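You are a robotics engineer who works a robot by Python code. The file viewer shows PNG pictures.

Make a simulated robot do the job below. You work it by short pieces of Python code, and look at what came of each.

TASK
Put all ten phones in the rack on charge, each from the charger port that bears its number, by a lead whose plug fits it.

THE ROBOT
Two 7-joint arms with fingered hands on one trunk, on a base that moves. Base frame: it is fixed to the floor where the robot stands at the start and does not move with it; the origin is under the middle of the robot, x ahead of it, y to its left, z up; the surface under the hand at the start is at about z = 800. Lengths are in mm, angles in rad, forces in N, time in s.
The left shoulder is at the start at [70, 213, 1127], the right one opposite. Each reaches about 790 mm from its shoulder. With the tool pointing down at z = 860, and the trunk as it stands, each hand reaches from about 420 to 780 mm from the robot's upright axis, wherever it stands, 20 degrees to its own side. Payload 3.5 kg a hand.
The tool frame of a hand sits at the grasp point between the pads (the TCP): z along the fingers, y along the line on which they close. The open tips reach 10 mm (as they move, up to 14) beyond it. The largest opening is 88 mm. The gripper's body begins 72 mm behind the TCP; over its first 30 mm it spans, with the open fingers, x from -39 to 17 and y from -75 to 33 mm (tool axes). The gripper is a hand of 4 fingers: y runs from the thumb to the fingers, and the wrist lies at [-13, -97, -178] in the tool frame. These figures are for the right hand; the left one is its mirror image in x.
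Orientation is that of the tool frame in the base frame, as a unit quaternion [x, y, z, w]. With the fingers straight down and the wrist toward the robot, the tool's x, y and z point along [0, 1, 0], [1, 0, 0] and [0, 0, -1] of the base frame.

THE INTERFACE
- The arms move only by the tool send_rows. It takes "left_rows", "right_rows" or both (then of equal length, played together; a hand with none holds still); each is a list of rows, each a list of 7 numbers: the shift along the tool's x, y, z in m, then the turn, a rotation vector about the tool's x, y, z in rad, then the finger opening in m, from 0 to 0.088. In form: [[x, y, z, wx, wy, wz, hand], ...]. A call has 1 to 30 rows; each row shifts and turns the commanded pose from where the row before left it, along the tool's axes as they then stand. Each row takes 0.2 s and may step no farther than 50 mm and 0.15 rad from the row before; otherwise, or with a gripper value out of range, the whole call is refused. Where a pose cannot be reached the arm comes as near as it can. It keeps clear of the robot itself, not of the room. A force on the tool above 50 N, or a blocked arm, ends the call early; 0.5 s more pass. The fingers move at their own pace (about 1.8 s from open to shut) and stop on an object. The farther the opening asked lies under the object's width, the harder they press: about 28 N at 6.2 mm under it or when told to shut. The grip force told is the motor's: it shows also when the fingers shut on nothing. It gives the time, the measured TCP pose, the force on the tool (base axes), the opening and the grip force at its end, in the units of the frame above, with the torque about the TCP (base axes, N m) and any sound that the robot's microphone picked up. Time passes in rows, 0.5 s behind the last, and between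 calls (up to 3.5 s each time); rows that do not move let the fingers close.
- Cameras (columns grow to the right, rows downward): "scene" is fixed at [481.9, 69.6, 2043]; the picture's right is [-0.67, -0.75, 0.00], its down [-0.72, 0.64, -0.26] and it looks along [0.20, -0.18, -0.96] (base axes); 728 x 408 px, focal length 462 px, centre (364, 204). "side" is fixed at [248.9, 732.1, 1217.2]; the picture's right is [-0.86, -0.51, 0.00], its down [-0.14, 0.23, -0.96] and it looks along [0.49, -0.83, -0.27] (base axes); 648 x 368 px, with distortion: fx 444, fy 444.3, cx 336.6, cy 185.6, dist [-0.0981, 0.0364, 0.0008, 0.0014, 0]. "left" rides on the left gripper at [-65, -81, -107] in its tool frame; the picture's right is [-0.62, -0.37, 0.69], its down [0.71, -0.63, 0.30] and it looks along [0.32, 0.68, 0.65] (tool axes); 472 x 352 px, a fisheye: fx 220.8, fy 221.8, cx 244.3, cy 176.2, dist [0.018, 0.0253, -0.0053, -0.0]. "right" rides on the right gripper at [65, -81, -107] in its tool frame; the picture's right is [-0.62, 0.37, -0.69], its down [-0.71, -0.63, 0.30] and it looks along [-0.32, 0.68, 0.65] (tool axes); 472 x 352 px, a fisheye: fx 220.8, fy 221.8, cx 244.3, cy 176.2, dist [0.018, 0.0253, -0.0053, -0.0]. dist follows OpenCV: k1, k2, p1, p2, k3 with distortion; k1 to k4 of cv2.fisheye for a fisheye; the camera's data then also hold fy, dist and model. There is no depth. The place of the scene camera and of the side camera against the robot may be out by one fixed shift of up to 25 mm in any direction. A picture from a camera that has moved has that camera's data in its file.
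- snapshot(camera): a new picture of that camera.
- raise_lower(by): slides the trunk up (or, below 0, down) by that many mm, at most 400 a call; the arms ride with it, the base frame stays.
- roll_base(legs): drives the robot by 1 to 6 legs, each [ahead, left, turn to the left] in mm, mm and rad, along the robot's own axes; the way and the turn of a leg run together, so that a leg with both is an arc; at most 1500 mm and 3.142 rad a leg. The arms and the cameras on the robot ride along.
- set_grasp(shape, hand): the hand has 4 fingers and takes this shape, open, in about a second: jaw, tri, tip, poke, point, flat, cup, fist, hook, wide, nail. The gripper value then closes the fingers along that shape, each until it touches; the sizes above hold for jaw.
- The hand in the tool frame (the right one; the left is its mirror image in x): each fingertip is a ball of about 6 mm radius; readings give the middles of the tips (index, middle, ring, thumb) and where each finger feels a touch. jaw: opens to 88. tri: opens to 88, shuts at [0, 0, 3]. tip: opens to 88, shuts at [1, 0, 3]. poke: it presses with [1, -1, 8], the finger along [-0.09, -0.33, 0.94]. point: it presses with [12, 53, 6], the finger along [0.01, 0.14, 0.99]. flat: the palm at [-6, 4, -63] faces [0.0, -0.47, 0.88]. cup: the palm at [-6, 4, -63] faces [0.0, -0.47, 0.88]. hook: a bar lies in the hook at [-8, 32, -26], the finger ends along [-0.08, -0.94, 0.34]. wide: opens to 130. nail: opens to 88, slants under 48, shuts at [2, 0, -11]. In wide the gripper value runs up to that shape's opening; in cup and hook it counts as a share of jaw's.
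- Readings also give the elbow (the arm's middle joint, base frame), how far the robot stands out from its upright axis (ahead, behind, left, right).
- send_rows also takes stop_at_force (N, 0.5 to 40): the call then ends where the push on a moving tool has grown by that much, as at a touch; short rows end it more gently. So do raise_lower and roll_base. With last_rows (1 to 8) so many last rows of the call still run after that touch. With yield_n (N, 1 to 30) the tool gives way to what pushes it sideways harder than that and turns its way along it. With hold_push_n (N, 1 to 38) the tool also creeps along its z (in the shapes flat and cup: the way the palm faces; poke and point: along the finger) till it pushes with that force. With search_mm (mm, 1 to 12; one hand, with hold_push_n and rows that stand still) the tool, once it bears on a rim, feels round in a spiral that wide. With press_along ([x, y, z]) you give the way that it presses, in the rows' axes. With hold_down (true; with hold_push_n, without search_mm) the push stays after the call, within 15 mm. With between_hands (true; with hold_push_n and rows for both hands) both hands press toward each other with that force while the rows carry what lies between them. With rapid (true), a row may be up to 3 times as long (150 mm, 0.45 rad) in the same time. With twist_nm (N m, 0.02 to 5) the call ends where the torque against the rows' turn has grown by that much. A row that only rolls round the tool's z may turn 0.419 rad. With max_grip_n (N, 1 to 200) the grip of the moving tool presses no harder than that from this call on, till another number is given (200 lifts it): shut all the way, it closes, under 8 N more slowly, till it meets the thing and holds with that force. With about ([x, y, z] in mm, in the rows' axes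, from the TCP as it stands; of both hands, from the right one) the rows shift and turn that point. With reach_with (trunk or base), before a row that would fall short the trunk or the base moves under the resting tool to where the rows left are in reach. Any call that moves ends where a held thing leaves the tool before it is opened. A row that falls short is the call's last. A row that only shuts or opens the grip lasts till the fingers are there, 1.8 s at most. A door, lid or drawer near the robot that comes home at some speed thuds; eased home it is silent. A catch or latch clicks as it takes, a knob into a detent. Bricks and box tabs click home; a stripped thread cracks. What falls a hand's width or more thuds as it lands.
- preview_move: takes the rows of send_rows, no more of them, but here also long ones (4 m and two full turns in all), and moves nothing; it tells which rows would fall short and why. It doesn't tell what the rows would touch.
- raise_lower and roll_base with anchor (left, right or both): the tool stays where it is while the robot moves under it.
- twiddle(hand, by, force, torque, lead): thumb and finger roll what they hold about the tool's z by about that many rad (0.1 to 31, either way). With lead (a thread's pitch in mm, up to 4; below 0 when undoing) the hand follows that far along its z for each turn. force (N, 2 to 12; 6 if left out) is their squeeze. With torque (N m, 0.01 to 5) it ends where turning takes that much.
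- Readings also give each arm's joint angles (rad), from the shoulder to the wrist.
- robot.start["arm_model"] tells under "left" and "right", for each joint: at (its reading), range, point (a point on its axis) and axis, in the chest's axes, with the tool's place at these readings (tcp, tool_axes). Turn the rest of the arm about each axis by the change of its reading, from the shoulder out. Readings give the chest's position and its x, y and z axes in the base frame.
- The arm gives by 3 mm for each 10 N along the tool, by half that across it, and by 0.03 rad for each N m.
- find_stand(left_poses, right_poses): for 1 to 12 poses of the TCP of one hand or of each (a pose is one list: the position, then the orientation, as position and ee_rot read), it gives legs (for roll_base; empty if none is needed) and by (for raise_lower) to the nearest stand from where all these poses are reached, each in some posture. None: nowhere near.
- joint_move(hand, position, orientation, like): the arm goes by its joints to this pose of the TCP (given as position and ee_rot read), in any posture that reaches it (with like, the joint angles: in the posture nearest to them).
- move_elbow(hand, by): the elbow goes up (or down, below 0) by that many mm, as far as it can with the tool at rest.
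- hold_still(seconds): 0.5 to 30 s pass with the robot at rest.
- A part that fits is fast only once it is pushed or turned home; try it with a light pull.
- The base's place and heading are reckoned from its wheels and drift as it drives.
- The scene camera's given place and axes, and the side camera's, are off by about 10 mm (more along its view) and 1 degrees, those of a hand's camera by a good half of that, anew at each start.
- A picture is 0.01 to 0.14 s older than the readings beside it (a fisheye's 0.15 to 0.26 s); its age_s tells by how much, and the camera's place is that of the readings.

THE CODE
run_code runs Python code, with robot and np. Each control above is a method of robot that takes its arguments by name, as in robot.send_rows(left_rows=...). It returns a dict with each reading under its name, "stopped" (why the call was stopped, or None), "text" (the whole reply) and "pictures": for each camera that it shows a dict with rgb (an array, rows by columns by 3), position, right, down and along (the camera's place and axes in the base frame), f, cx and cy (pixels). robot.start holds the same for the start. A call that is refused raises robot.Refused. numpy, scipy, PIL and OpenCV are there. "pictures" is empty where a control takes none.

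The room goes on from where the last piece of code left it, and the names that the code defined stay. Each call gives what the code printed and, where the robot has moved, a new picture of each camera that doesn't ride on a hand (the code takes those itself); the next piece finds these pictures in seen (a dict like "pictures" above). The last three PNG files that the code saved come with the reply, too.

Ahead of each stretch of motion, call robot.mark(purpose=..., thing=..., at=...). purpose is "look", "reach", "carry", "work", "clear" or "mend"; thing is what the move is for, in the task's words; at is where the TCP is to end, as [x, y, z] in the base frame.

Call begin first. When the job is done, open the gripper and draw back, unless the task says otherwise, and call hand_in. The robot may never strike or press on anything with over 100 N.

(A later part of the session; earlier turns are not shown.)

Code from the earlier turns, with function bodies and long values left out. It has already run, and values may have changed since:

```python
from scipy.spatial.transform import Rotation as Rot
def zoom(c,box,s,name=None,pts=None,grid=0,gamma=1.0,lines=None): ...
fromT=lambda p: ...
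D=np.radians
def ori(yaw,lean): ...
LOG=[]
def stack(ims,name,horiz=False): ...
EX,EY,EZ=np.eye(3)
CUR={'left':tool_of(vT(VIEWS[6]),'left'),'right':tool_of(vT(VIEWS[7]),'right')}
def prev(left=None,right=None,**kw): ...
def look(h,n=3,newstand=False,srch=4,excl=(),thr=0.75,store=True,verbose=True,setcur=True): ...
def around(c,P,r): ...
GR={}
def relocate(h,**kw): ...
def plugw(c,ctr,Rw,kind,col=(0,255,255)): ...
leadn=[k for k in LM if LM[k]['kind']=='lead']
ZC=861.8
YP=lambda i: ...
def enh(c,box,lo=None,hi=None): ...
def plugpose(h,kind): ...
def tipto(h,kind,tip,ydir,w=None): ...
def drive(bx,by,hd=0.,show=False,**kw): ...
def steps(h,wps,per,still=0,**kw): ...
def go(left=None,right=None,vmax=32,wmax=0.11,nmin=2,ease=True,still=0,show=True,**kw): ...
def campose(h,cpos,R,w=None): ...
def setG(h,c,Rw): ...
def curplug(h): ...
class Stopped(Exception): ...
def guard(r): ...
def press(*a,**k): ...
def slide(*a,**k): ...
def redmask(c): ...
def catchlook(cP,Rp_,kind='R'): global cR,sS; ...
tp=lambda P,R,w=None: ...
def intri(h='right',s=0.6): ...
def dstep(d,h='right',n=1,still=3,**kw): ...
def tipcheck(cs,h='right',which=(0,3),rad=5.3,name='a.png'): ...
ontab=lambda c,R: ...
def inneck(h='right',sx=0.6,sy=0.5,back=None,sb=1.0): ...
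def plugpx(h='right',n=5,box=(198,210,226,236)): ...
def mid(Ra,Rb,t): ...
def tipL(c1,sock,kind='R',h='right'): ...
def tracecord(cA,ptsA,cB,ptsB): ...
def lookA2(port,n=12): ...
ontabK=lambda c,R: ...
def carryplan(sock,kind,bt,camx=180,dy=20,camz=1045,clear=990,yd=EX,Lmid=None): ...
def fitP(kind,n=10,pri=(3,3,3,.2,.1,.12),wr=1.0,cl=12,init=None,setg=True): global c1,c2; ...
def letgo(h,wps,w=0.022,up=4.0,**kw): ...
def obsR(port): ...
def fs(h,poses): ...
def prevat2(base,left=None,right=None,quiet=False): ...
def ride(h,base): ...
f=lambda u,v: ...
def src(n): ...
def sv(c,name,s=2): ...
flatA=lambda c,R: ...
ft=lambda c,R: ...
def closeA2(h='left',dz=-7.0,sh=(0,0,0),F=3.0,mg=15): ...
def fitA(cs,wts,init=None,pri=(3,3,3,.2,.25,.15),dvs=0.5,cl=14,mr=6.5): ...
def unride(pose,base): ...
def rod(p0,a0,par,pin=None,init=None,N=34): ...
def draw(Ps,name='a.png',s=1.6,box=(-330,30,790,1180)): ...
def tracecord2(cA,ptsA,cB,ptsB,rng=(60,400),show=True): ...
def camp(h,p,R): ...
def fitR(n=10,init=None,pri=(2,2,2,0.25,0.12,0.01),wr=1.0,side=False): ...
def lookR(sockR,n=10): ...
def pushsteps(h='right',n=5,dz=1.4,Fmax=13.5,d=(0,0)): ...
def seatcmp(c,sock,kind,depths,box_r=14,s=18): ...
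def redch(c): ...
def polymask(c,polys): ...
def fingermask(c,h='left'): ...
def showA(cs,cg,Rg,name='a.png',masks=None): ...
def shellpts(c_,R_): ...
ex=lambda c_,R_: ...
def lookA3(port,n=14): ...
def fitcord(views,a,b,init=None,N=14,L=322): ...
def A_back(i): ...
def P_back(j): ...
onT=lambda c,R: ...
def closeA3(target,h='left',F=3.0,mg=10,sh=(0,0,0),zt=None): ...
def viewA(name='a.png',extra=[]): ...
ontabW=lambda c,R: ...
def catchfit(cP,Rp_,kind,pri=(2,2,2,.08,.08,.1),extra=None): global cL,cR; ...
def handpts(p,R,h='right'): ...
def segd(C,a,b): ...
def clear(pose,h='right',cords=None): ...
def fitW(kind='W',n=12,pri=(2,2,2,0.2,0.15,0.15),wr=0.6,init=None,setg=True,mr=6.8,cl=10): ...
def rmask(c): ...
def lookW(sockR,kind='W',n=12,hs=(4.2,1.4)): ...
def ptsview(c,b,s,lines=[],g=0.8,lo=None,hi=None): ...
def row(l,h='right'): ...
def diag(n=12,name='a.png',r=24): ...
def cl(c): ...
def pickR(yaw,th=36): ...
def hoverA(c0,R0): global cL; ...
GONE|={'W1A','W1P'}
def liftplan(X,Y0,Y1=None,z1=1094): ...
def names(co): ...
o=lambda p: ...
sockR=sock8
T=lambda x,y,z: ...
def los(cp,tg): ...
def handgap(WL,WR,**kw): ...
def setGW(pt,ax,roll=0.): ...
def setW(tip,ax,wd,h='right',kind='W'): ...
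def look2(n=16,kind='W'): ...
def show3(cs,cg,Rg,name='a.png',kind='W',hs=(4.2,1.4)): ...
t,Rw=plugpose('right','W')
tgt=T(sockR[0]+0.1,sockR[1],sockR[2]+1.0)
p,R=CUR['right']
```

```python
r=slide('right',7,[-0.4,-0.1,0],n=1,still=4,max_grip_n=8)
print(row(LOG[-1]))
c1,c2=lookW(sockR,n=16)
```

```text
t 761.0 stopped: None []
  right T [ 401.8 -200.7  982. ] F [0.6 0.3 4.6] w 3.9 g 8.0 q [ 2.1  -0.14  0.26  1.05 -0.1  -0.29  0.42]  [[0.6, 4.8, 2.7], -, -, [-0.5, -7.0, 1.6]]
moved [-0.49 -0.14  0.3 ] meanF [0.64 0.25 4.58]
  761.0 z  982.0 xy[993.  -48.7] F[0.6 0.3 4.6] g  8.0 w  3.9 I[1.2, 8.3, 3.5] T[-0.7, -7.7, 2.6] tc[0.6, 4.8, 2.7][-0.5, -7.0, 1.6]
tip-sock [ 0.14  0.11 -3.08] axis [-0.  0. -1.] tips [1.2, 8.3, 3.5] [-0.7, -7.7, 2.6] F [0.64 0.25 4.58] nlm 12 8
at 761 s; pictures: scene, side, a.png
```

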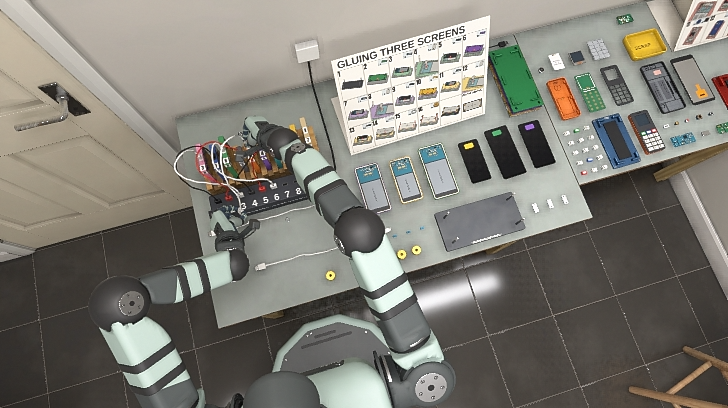

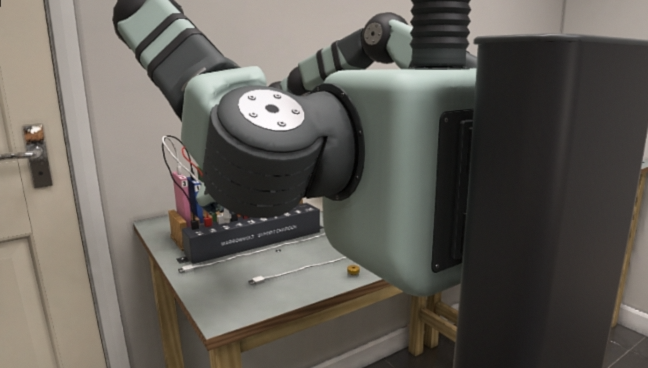

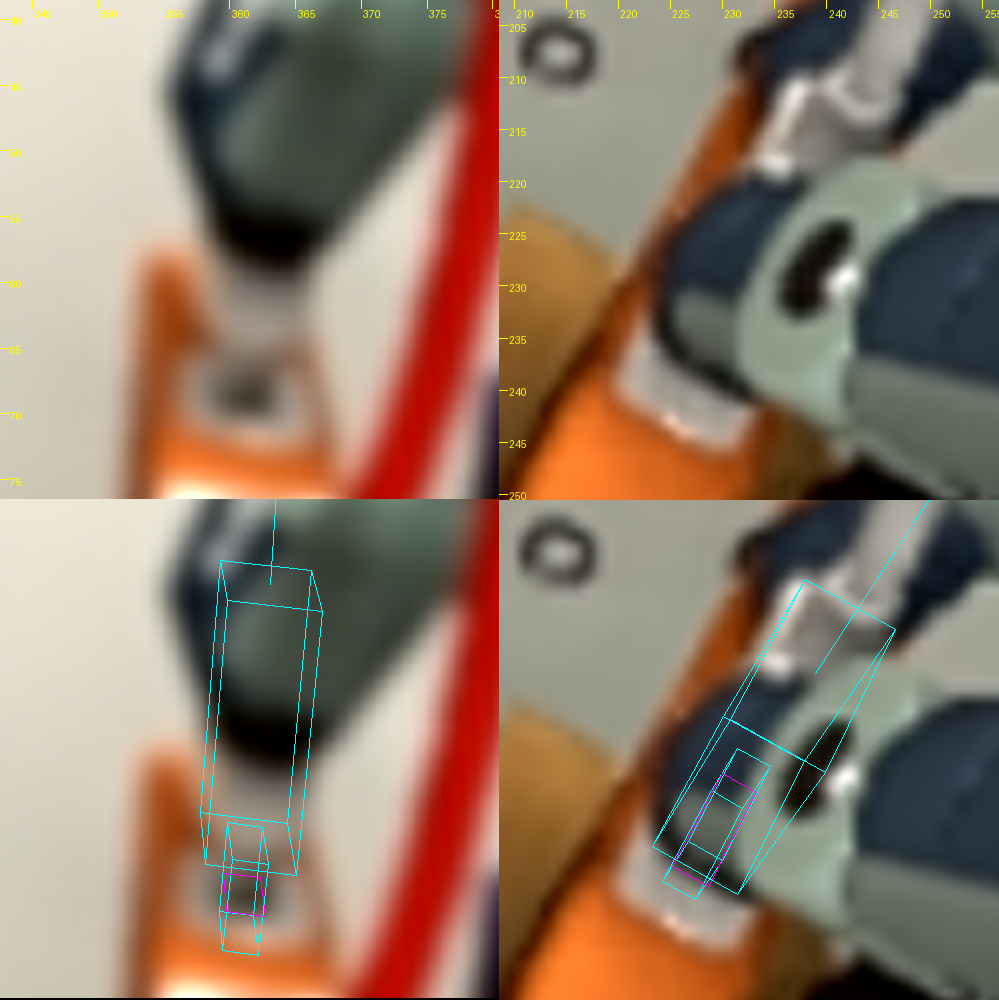

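```python
r=press('right',12,n=6,max_grip_n=13)
print(row(LOG[-1]),[l for l in r['text'].split('\n') if 'heard' in l])
c1,c2=lookW(sockR,n=16)
```

```text
t 762.4 stopped: None []
  right T [ 402.7 -202.3  978. ] F [0.7 0.  8.7] w 3.0 g 13.3 q [ 2.09 -0.14  0.26  1.04 -0.1  -0.29  0.42]  [[0.7, 5.2, 2.9], -, -, [0.4, -6.9, 2.3]]
moved [ 0.83 -1.6  -4.  ] meanF [0.7  0.04 8.66] right_touch: [[0.7, 5.2, 2.9], -, -, [0.4, -6.9, 2.3]]
  762.4 z  978.0 xy[993.  -50.5] F[0.7 0.  8.7] g 13.3 w  3.0 I[1.5, 9.1, 3.8] T[-0.4, -6.5, 1.3] tc[0.7, 5.2, 2.9][0.4, -6.9, 2.3] []
tip-sock [ 0.9   0.04 -6.12] axis [ 0.  0. -1.] tips [1.5, 9.1, 3.8] [-0.4, -6.5, 1.3] F [0.7  0.04 8.66] nlm 13 8
at 762 s; pictures: scene, side, a.png
```

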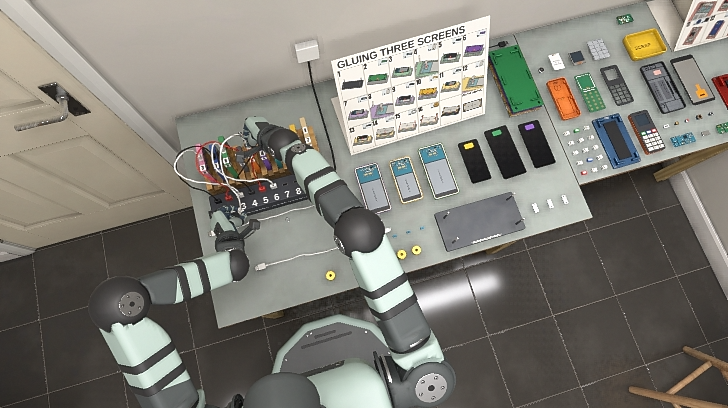

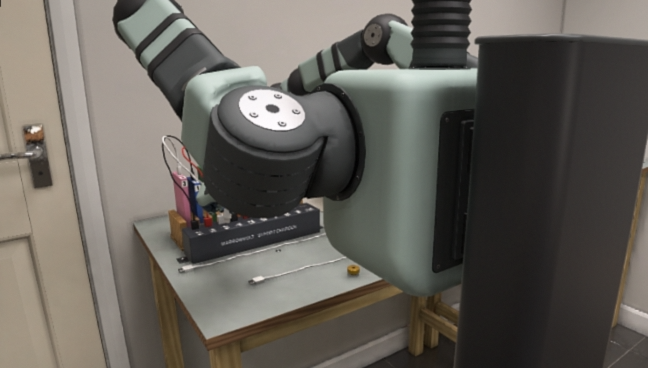

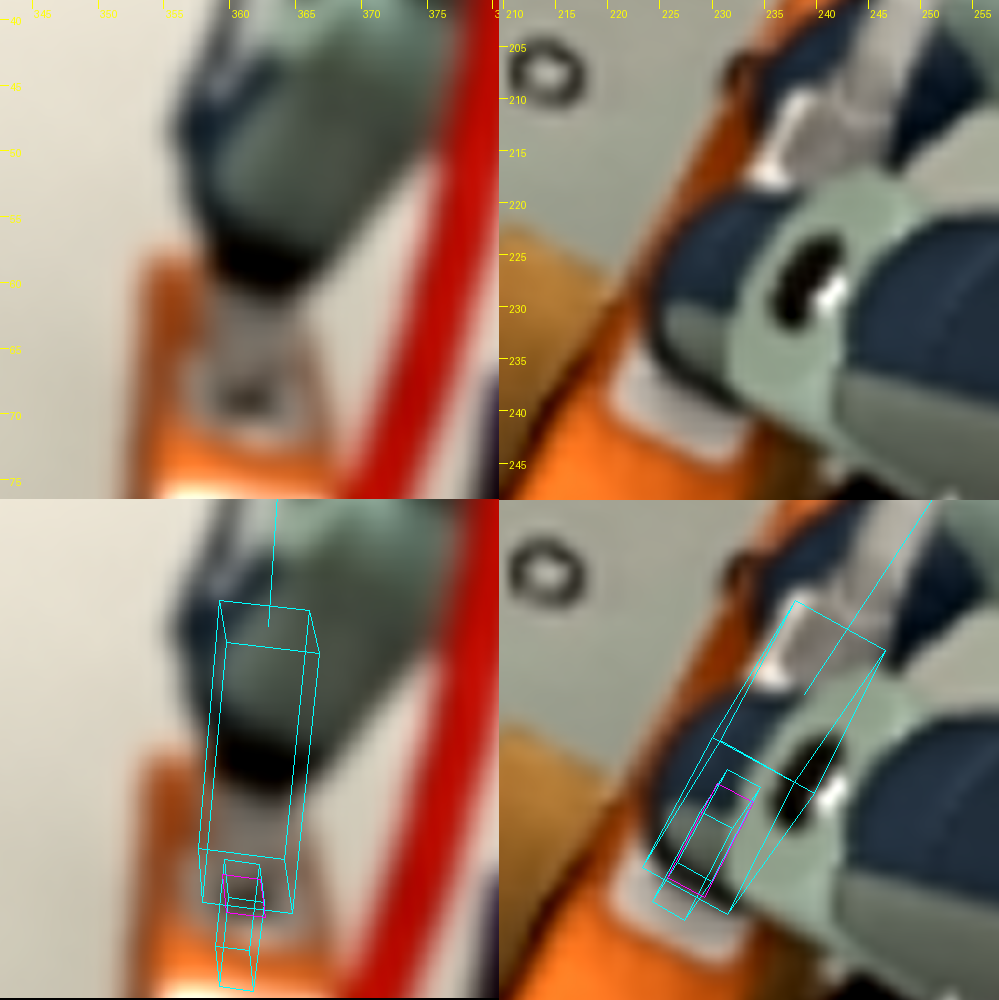

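```python
r=slide('right',14.5,[-0.7,0,0],n=2,still=7,max_grip_n=19)
print(row(LOG[-1]),[l for l in r['text'].split('\n') if 'heard' in l])
c1,c2=lookW(sockR,n=16)
```

```text
t 764.4 stopped: None ['heard: snap']
  right T [ 402.5 -202.   974.6] F [ 0.4 -0.  12.5] w 2.7 g 19.0 q [ 2.08 -0.14  0.26  1.04 -0.1  -0.28  0.42]  [[0.4, 4.5, 2.8], -, -, [0.2, -7.3, 2.3]]
moved [-0.18  0.35 -3.4 ] meanF [ 0.41 -0.02 12.46]
  764.4 z  974.6 xy[993.  -50.1] F[ 0.4 -0.  12.5] g 19.0 w  2.7 I[2.4, 7.7, 4.6] T[0.4, -7.1, 2.0] tc[0.4, 4.5, 2.8][0.2, -7.3, 2.3] ['heard: snap']
tip-sock [  0.6   -0.16 -10.06] axis [ 0.01  0.   -1.  ] tips [2.4, 7.7, 4.6] [0.4, -7.1, 2.0] F [ 0.41 -0.02 12.46] nlm 14 9
at 764 s; pictures: scene, side, a.png
```

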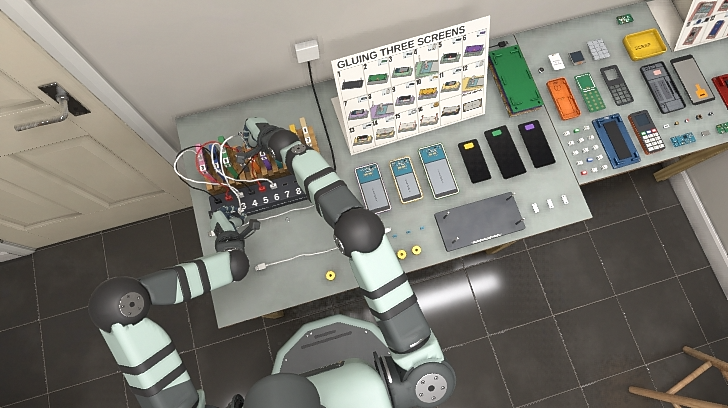

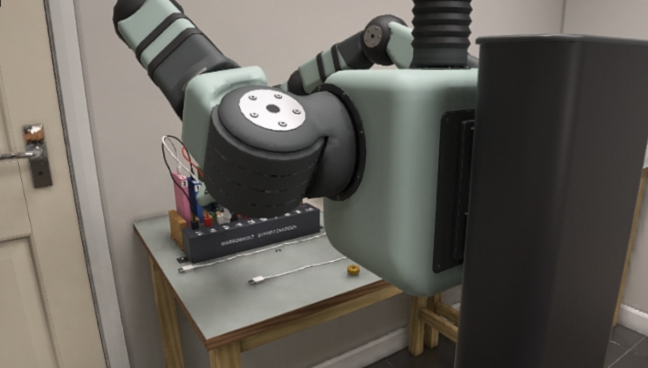

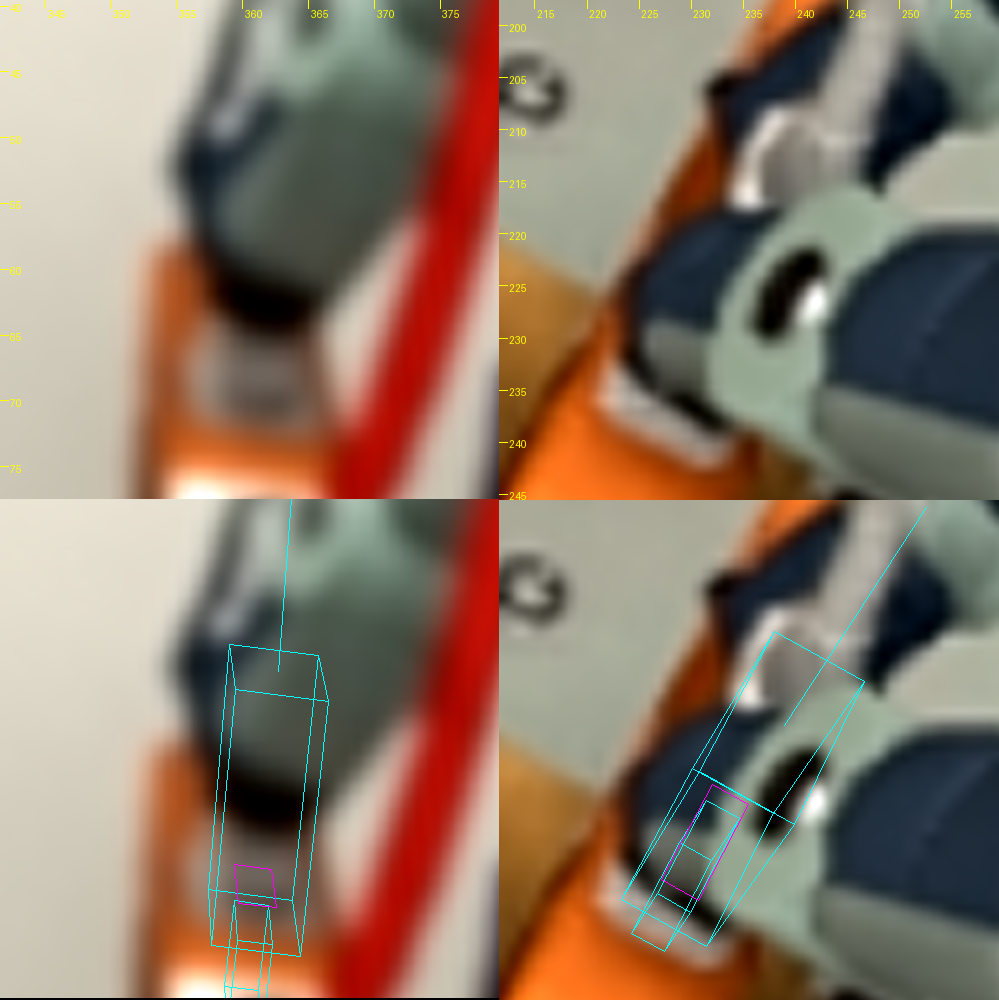

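```python
GONE.add('top4')
port=np.array([308,YP(8),ZC]);bt=(-305,YP(8)-165,0.0)
p,R=CUR['right']
wr=[(p+[2,-9,22],R,0.020),(p+[14,-12,48],R,0.020),(p+[22,-12,72],R,0.020)]
robot.mark(purpose='clear',thing='small white plug in phone 8',at=fromT(wr[-1][0]).tolist())
r=letgo('right',wr,w=0.020,up=9.0,vmax=22)
cL=look('left',6,excl=leadn,store=False,verbose=False);cR=look('right',6,excl=leadn,store=False,verbose=False)
stack([zoom(cL,(0,0,472,352),1.6),zoom(cR,(0,0,472,352),1.6)],'b.png',True)
```

```text
t 765.8 stopped: None []
  right T [ 400.7 -199.   976.9] F [-1.3  1.6  3.8] w 20.7 g 0.0 q [ 2.09 -0.15  0.26  1.05 -0.09 -0.29  0.42] 
t 767.4 stopped: None []
  right T [ 425.1 -211.7 1045.6] F [-0.7 -0.4  0.6] w 20.5 g 0.1 q [ 2.11 -0.12  0.27  0.83 -0.1  -0.53  0.43]
at 767 s; pictures: scene, side, b.png
```

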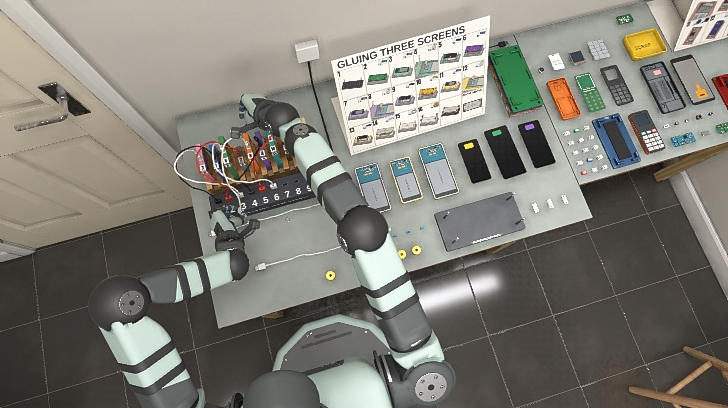

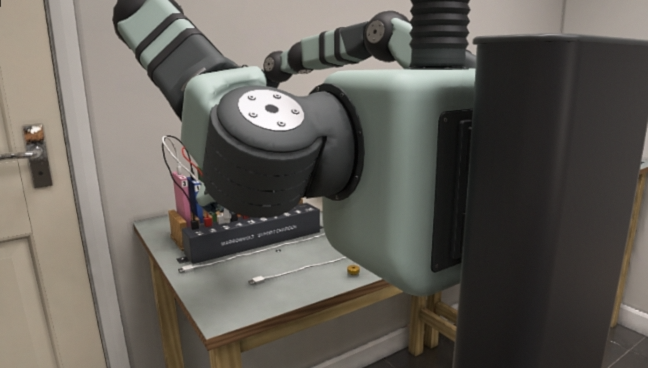

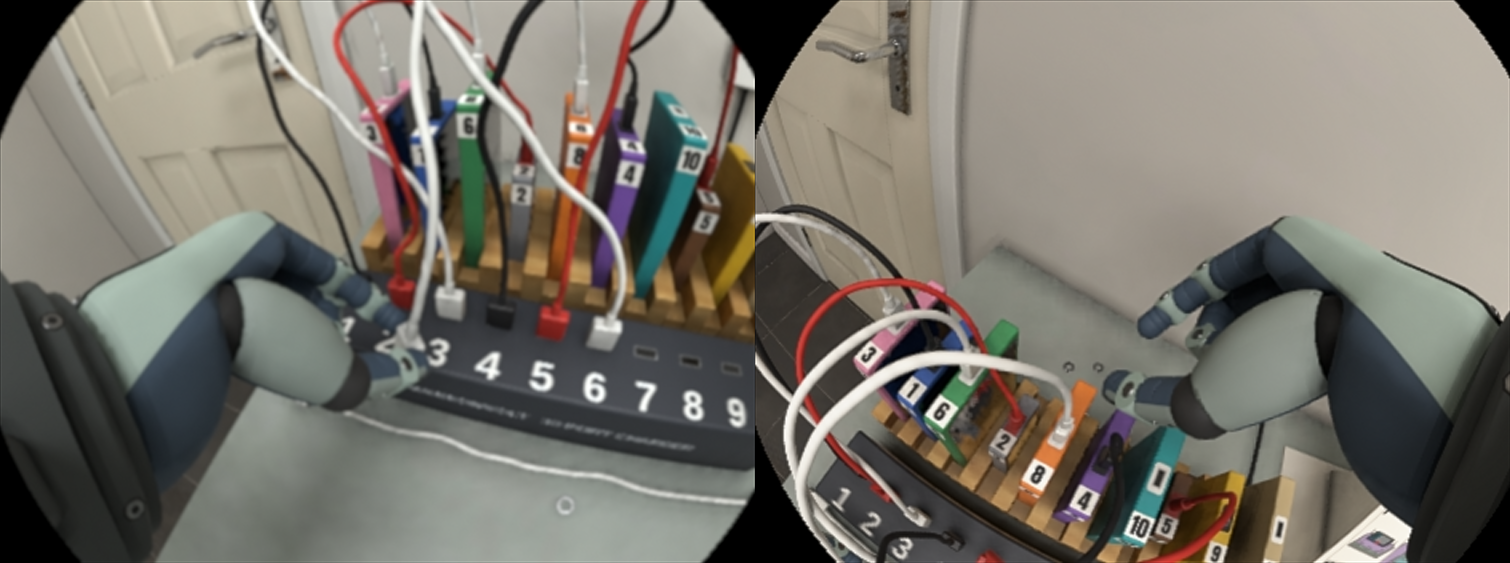

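```python
cRa=cR;cLa=cL
p,R=CUR['right']
Robs=campose('right',[205,YP(8)-185,1025],ori(D(42),D(10)),0.02)
Rmid=(np.array([215,YP(8)-185,1012.]),Robs[1],0.02)
wr=[(p+[-8,-10,42],R,0.02),(np.array([365,-238,1108.]),mid(R,Robs[1],0.15),0.02),(np.array([275,-252,1092.]),mid(R,Robs[1],0.6),0.02),unride(Rmid,bt)]
Lh=tipto('left','A',port+[-75,12,45],EY)
wl=[unride(Lh,bt)]
print([w[0].round() for w in wr],wl[0][0].round(),handgap(wl,wr))
r=prev(left=wl,right=wr)
if 'every row' in r['text']:
    robot.mark(purpose='carry',thing='large white plug to port 8',at=fromT(Lh[0]).tolist())
    r=guard(go(left=wl,right=wr))
    cLb=look('left',5,excl=leadn,store=False,verbose=False);cRb=look('right',5,excl=leadn,store=False,verbose=False)
    r=drive(*bt)
    cL=relocate('left',excl=leadn);cR=look('right',excl=leadn)
    stack([zoom(cL,(0,0,472,352),1.5),zoom(cR,(0,0,472,352),1.5)],'b.png',True)
    cg,Rg=curplug('left');b=(234,192,272,230);e=enh(cL,b);s=480/38
    b2=around(cR,cg,16);e2=enh(cR,b2)
    stack([zoom(e,b,s,grid=5,gamma=0.7),zoom(e,b,s,gamma=0.7,lines=plugw(cL,cg,Rg,'A')),zoom(e2,b2,15,lines=plugw(cR,cg,Rg,'A'))],'a.png',True)
```

```text
[array([ 416., -225., 1086.]), array([ 365., -238., 1108.]), array([ 275., -252., 1092.]), array([ 231., -248., 1012.])] [242. -50. 932.] [167, 176, 189, 185, 164, 145, 127, 111, 100, 92, 85, 81]
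11 ['every row is in reach']
t 770.4 stopped: None []
  left T [241.9 -49.7 932.3] F [0.6 0.8 1. ] w 12.9 g 6.7 q [ 2.18 -0.28  0.55  1.98  1.32  0.19  2.39]  [[-0.8, 7.2, 2.4], -, -, [1.1, -8.9, 1.6]]
  right T [ 228.7 -244.8 1012. ] F [ 1.  -0.3  0.9] w 20.5 g 0.0 q [ 2.57 -0.06  0.15  1.75 -0.45 -0.29 -0.27] 
drive: stopped None baseT [-306.99 -448.65    0.  ] []
left n 21 inl 19 med 0.18 dv [ 0.69 -0.35 -0.92] [-0.56  0.93 -1.59] sd [0.32 0.38 0.36]
baseT [-306.44 -448.24    0.  ]
  pinch at [ 228.34 -275.9   928.48] was [ 228.53 -275.99  929.18] dR [-1.05  1.12 -4.07]
right n 27 inl 26 med 0.13 dv [-0.18  1.87 -2.02] [ 1.18  1.08 -6.37] sd [0.45 0.4  0.3 ]
  pinch at [ 210.87 -469.05 1007.84] was [ 211.28 -469.56 1008.96] dR [-0.78  2.   -2.62]
at 773 s; pictures: scene, side, b.png, a.png
```

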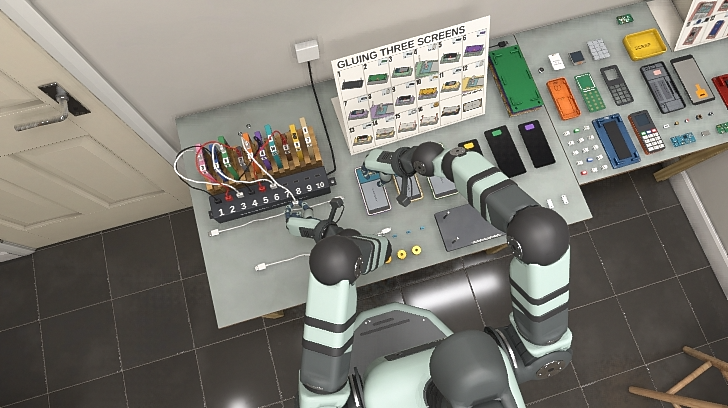

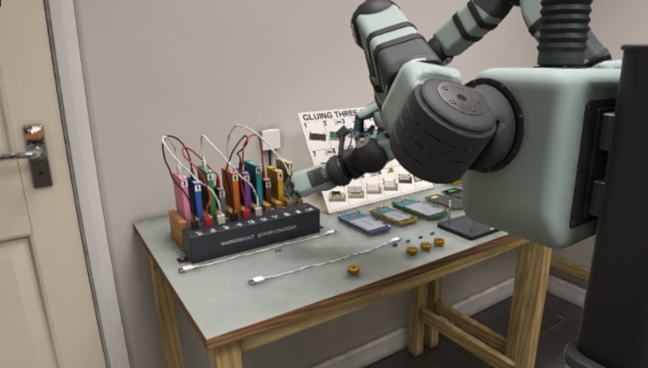

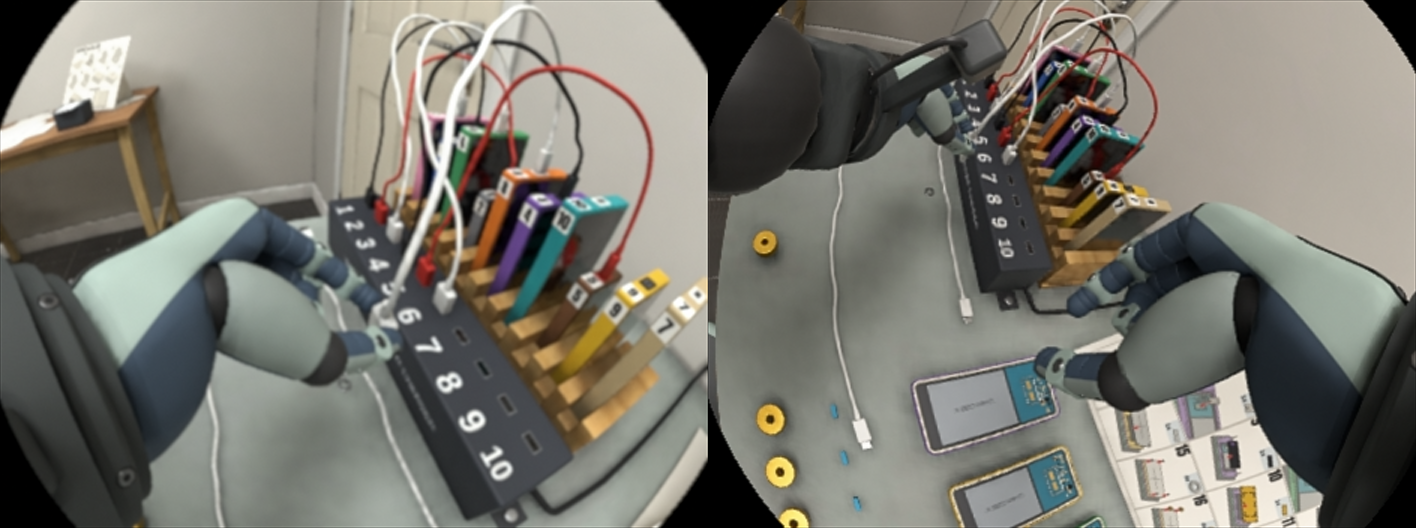

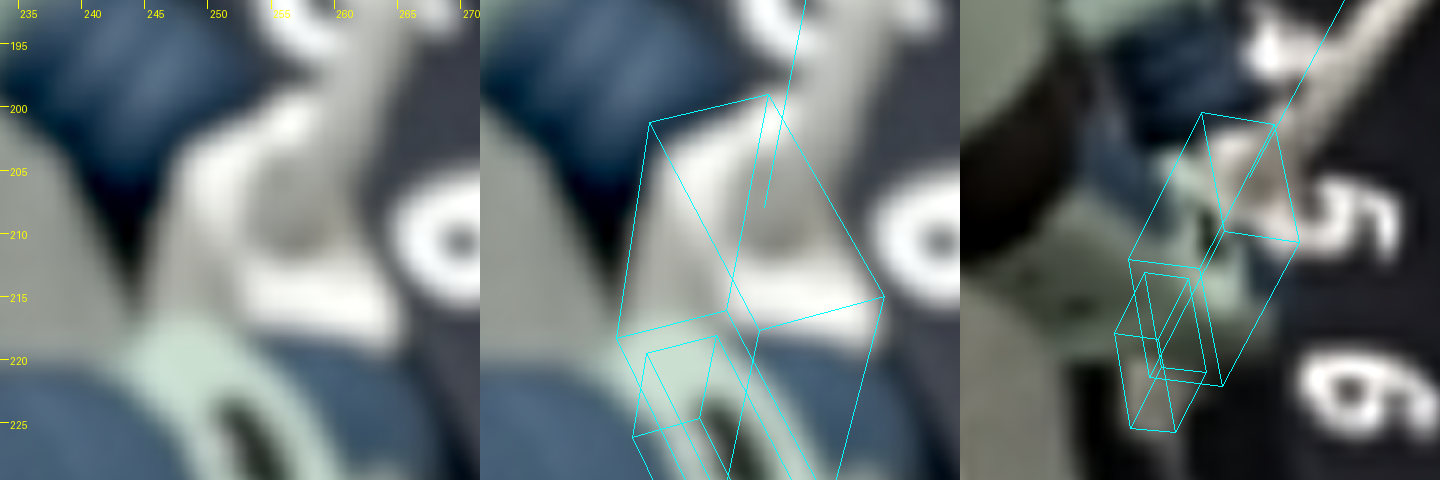

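```python
cg,Rg=curplug('left');setG('left',cg+[0,-0.7,-0.8],Rg)
La=tipto('left','A',port+[-22,-1,16],EY);Lb=tipto('left','A',port+[-0.5,0,3.2],EY)
robot.mark(purpose='carry',thing='large white plug to port 8',at=fromT(Lb[0]).tolist())
r=guard(go(left=[La,Lb],right=[Robs],vmax=26,still=2))
cL,cR=lookA3(port)
```

```text
t 774.6 stopped: None []
  left T [ 303.7 -287.6  892.9] F [ 0.1 -0.2 -0. ] w 12.9 g 6.8 q [ 1.97 -0.3   0.43  1.54  1.22  0.21  2.12]  [[-0.5, 6.8, 2.8], -, -, [1.2, -9.5, 1.9]]
  right T [ 292.4 -455.2  913.2] F [ 0.3 -0.   0.4] w 20.5 g 0.0 q [ 2.14 -0.1   0.14  1.31 -0.42 -0.31 -0.3 ] 
tip-port [-0.3  -2.2   4.03] axis [-0. -0. -1.] wdir [ 0.  1. -0.] F [ 0.1  -0.2  -0.02] [-0.3, 11.6, 2.8] [1.1, -12.9, 2.5] nlm 12 15
at 775 s; pictures: scene, side, a.png
```

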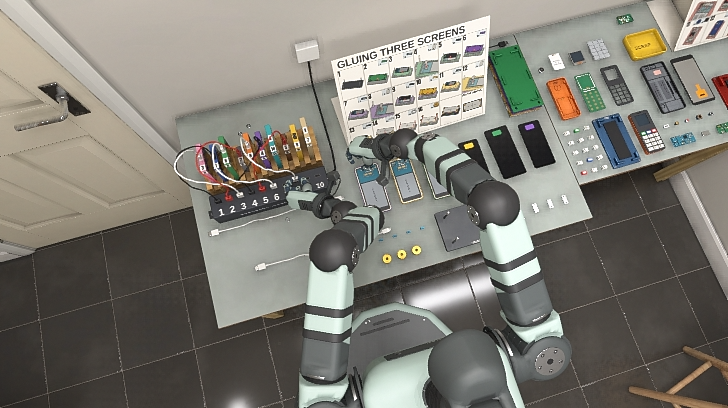

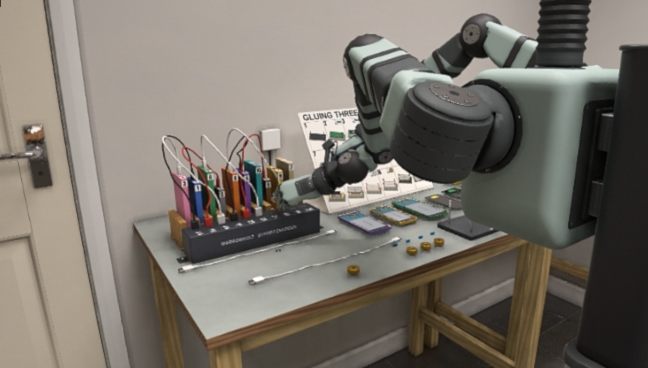

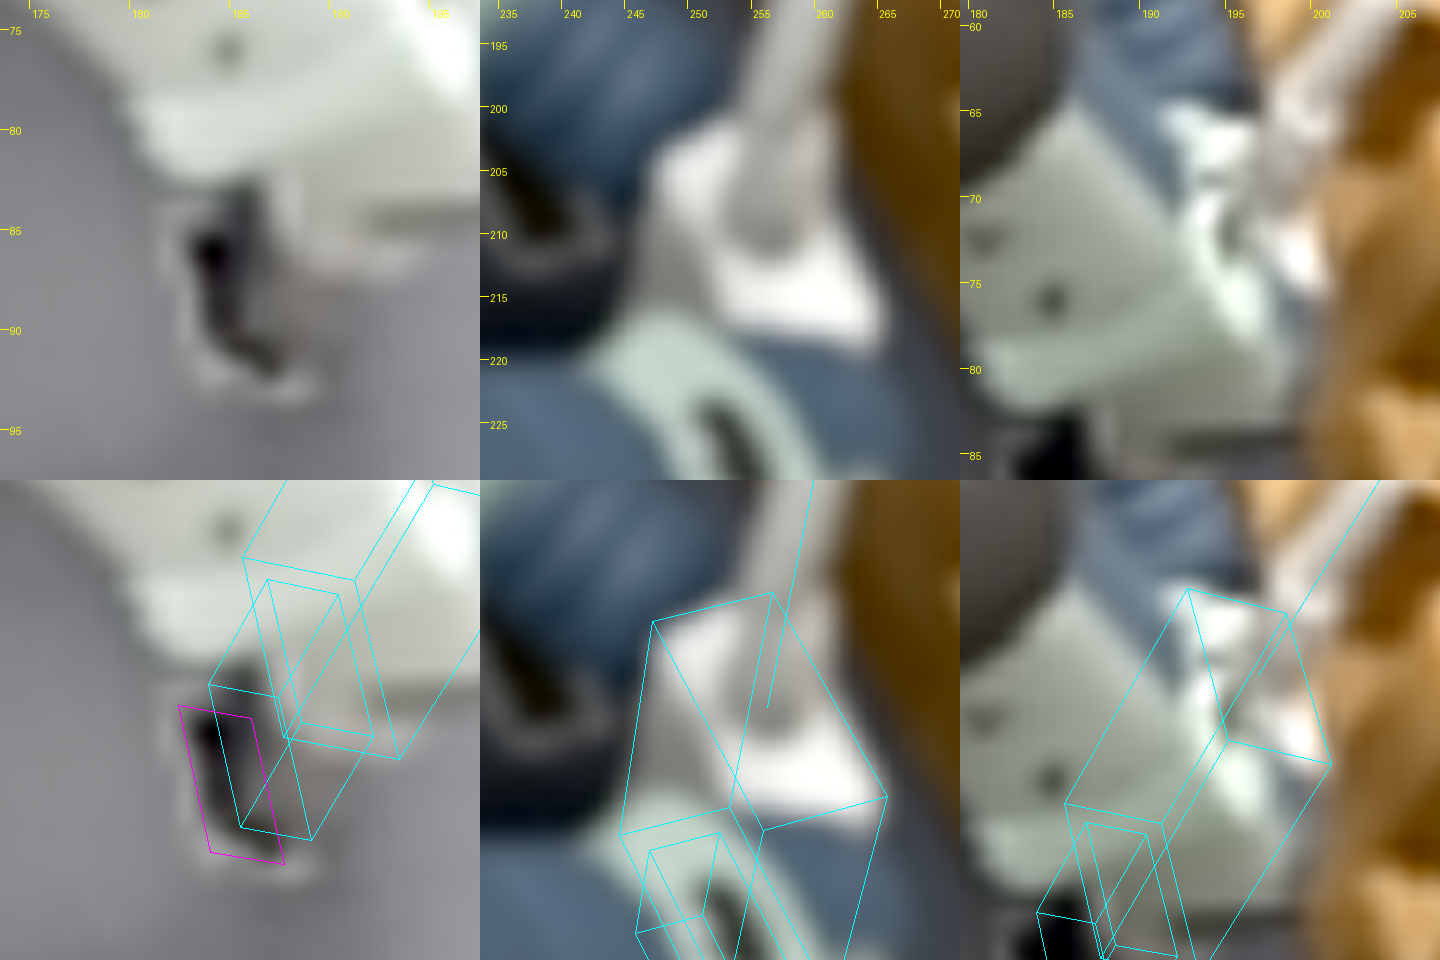

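```python
t,Rw=plugpose('left','A');setW(t+[-0.3,0,0],[0,0,-1],[0.04,1,0],'left','A')
Lb=tipto('left','A',port+[0.3,0.3,1.8],EY);Lc=tipto('left','A',port+[0.4,0.3,-5],EY)
robot.mark(purpose='work',thing='large white plug into port 8',at=fromT(Lc[0]).tolist())
r=guard(steps('left',[Lb,Lc],[2,5],still=2,stop_at_force=3,max_grip_n=8))
cL,cR=lookA3(port)
```

```text
t 776.2 stopped stopped in row 6 (left hand): the force  [] cmd [ 0.95  2.32 -9.03] read [ 0.55  2.2  -4.7 ] F [-0.52 -1.39  0.6 ] g 4.9 left_touch: [[-1.4, 8.1, 3.1], -, -, [0.3, -8.3, 3.0]]
tip-port [-0.41  0.33  0.5 ] axis [-0.  0. -1.] wdir [0. 1. 0.] F [-0.52 -1.39  0.6 ] [-1.7, 10.9, 3.3] [-0.5, -12.9, 2.7] nlm 11 15
at 776 s; pictures: scene, side, a.png
```

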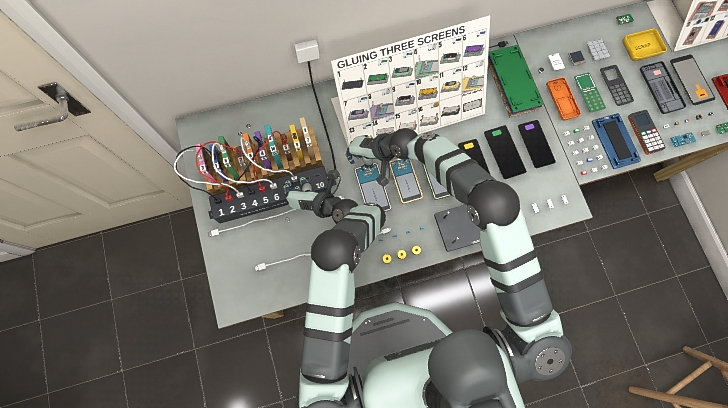

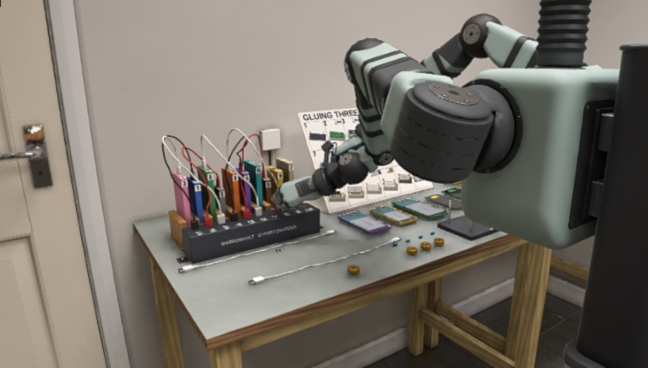

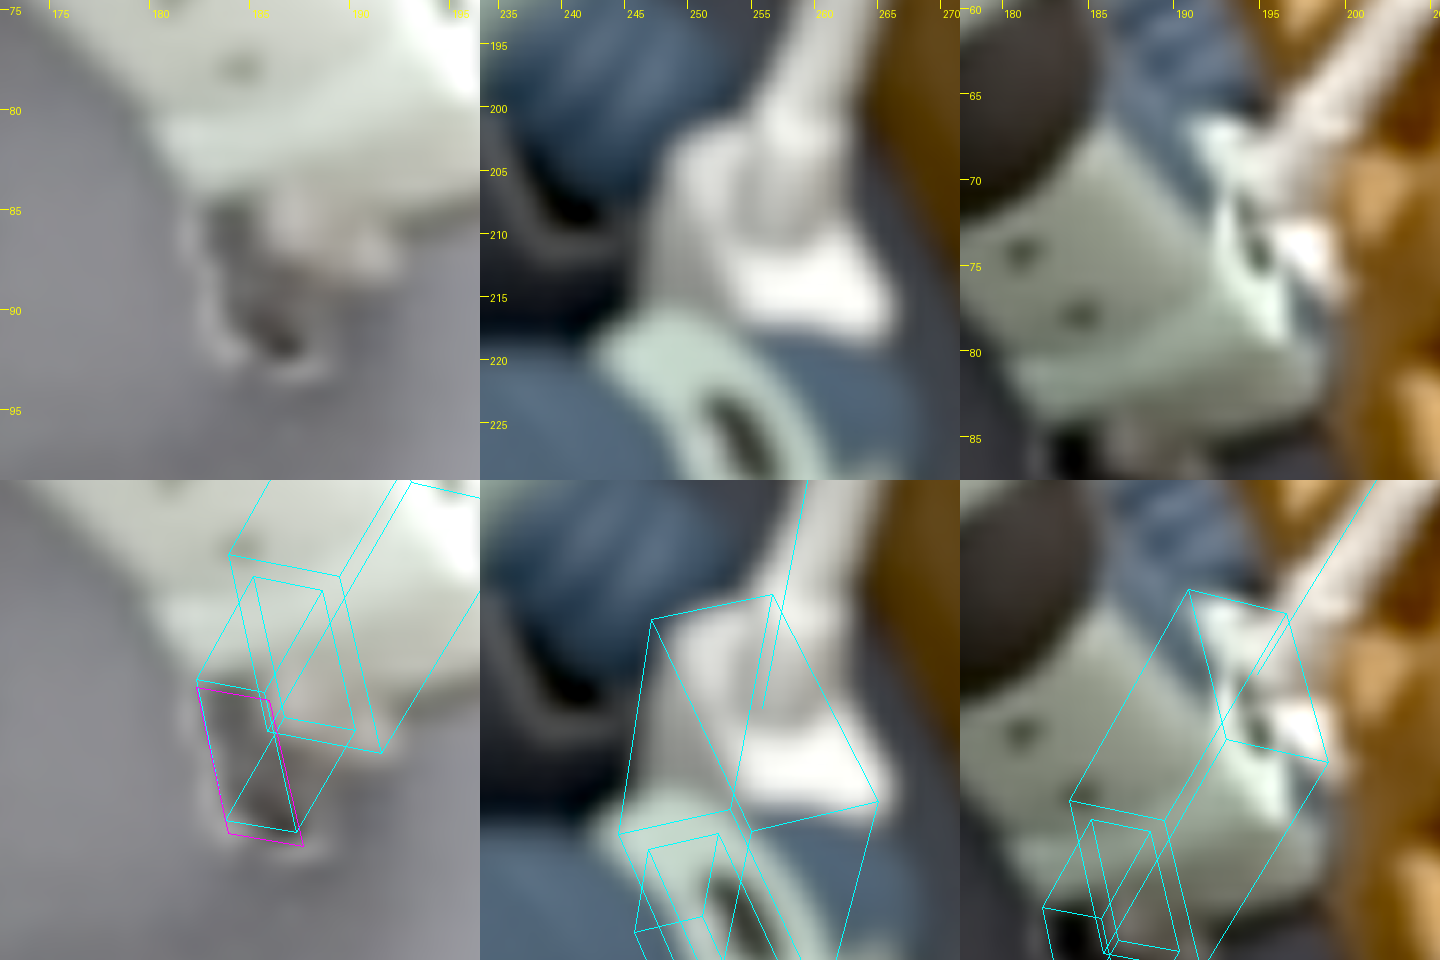

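```python
r=slide('left',6.5,[0,-0.7,0],n=1,still=4,max_grip_n=11)
cL,cR=lookA3(port)
```

```text
t 777.5 stopped: None []
  left T [ 304.5 -285.6  887.3] F [-0.7 -0.5  3.9] w 11.7 g 10.8 q [ 1.93 -0.31  0.42  1.48  1.24  0.18  2.13]  [[-1.3, 7.9, 3.7], -, -, [1.0, -7.7, 1.6]]
moved [ 0.18 -0.13 -0.9 ] meanF [-0.73 -0.48  3.94]
tip-port [-0.32  0.25 -1.88] axis [ 0.  0. -1.] wdir [0. 1. 0.] F [-0.73 -0.48  3.94] [-1.1, 10.6, 2.8] [-0.5, -12.4, 1.9] nlm 11 12
at 778 s; pictures: scene, side, a.png
```

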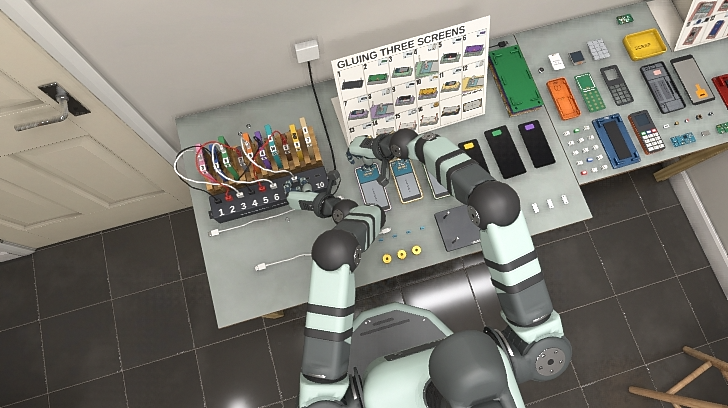

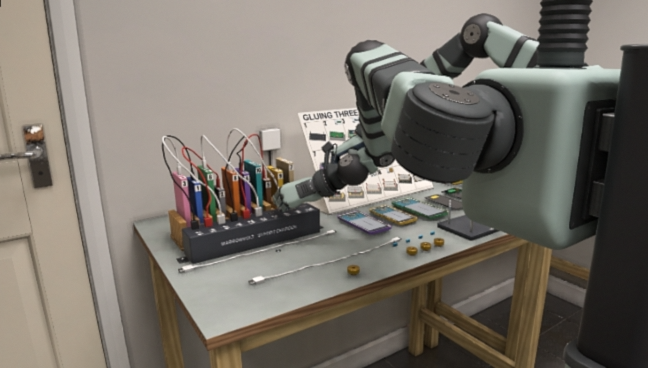

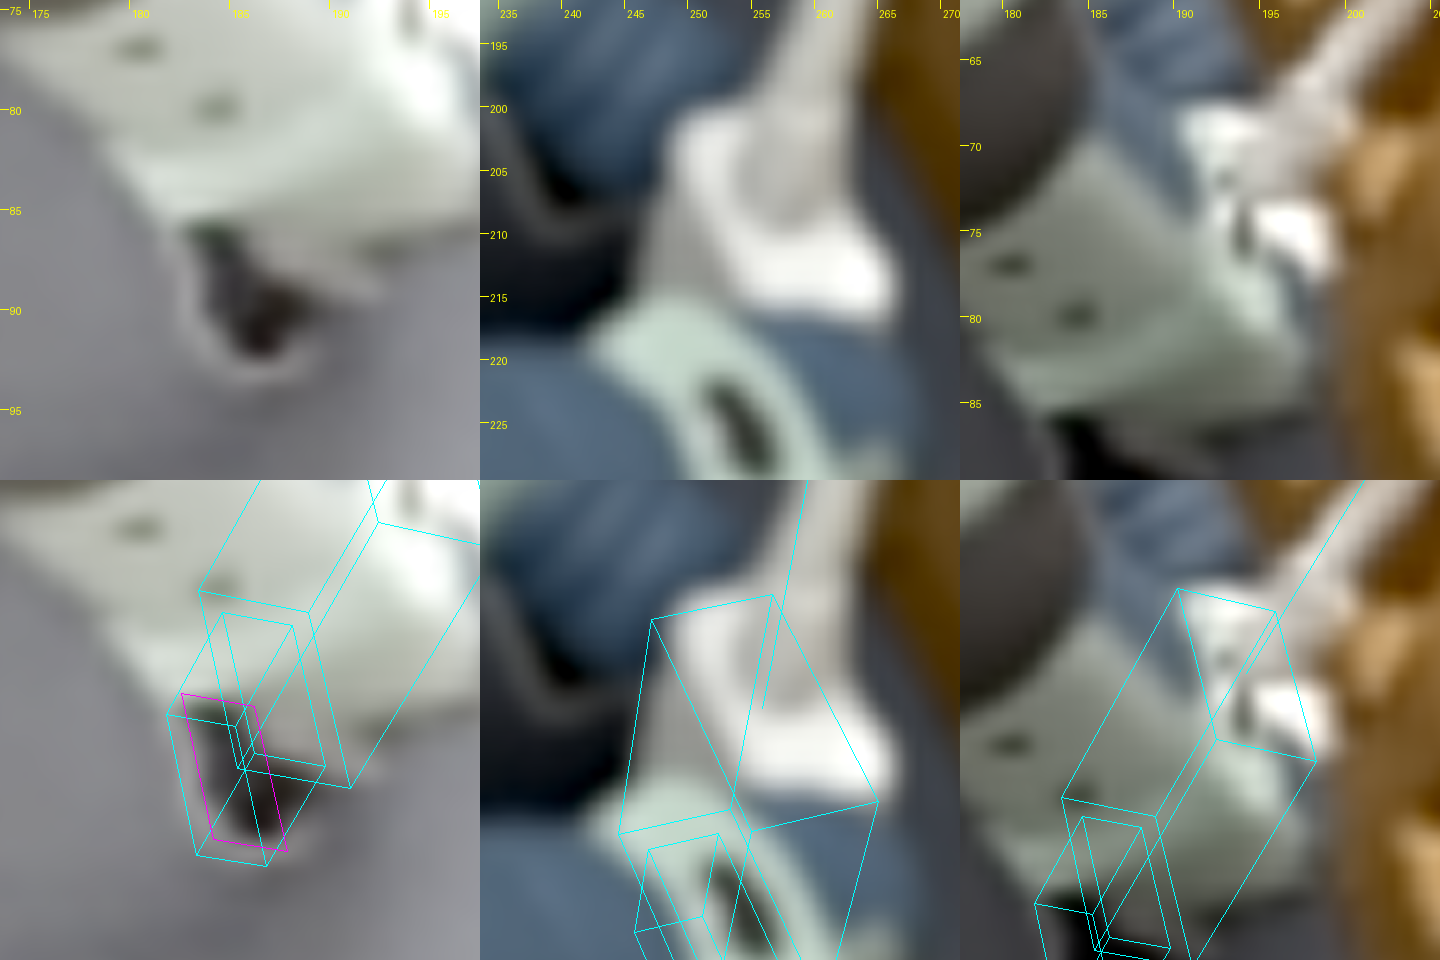

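```python
r=slide('left',11,[-0.3,-0.3,0],n=1,still=5,max_grip_n=22)
print([l for l in r['text'].split('\n') if 'heard' in l])
cL,cR=lookA3(port)
```

```text
t 778.9 stopped: None []
  left T [ 303.8 -285.9  882.7] F [-1.  -0.2  8. ] w 9.8 g 21.7 q [ 1.92 -0.32  0.42  1.47  1.24  0.19  2.13]  [[-0.7, 8.4, 2.3], -, -, [-0.8, -7.8, 1.2]]
moved [-0.71 -0.37 -4.6 ] meanF [-1.   -0.19  8.03]
[]
tip-port [-0.5   0.42 -4.73] axis [ 0.  0. -1.] wdir [-0.  1.  0.] F [-1.   -0.19  8.03] [-0.4, 11.6, 3.0] [-1.3, -10.6, 1.5] nlm 11 11
at 779 s; pictures: scene, side, a.png
```

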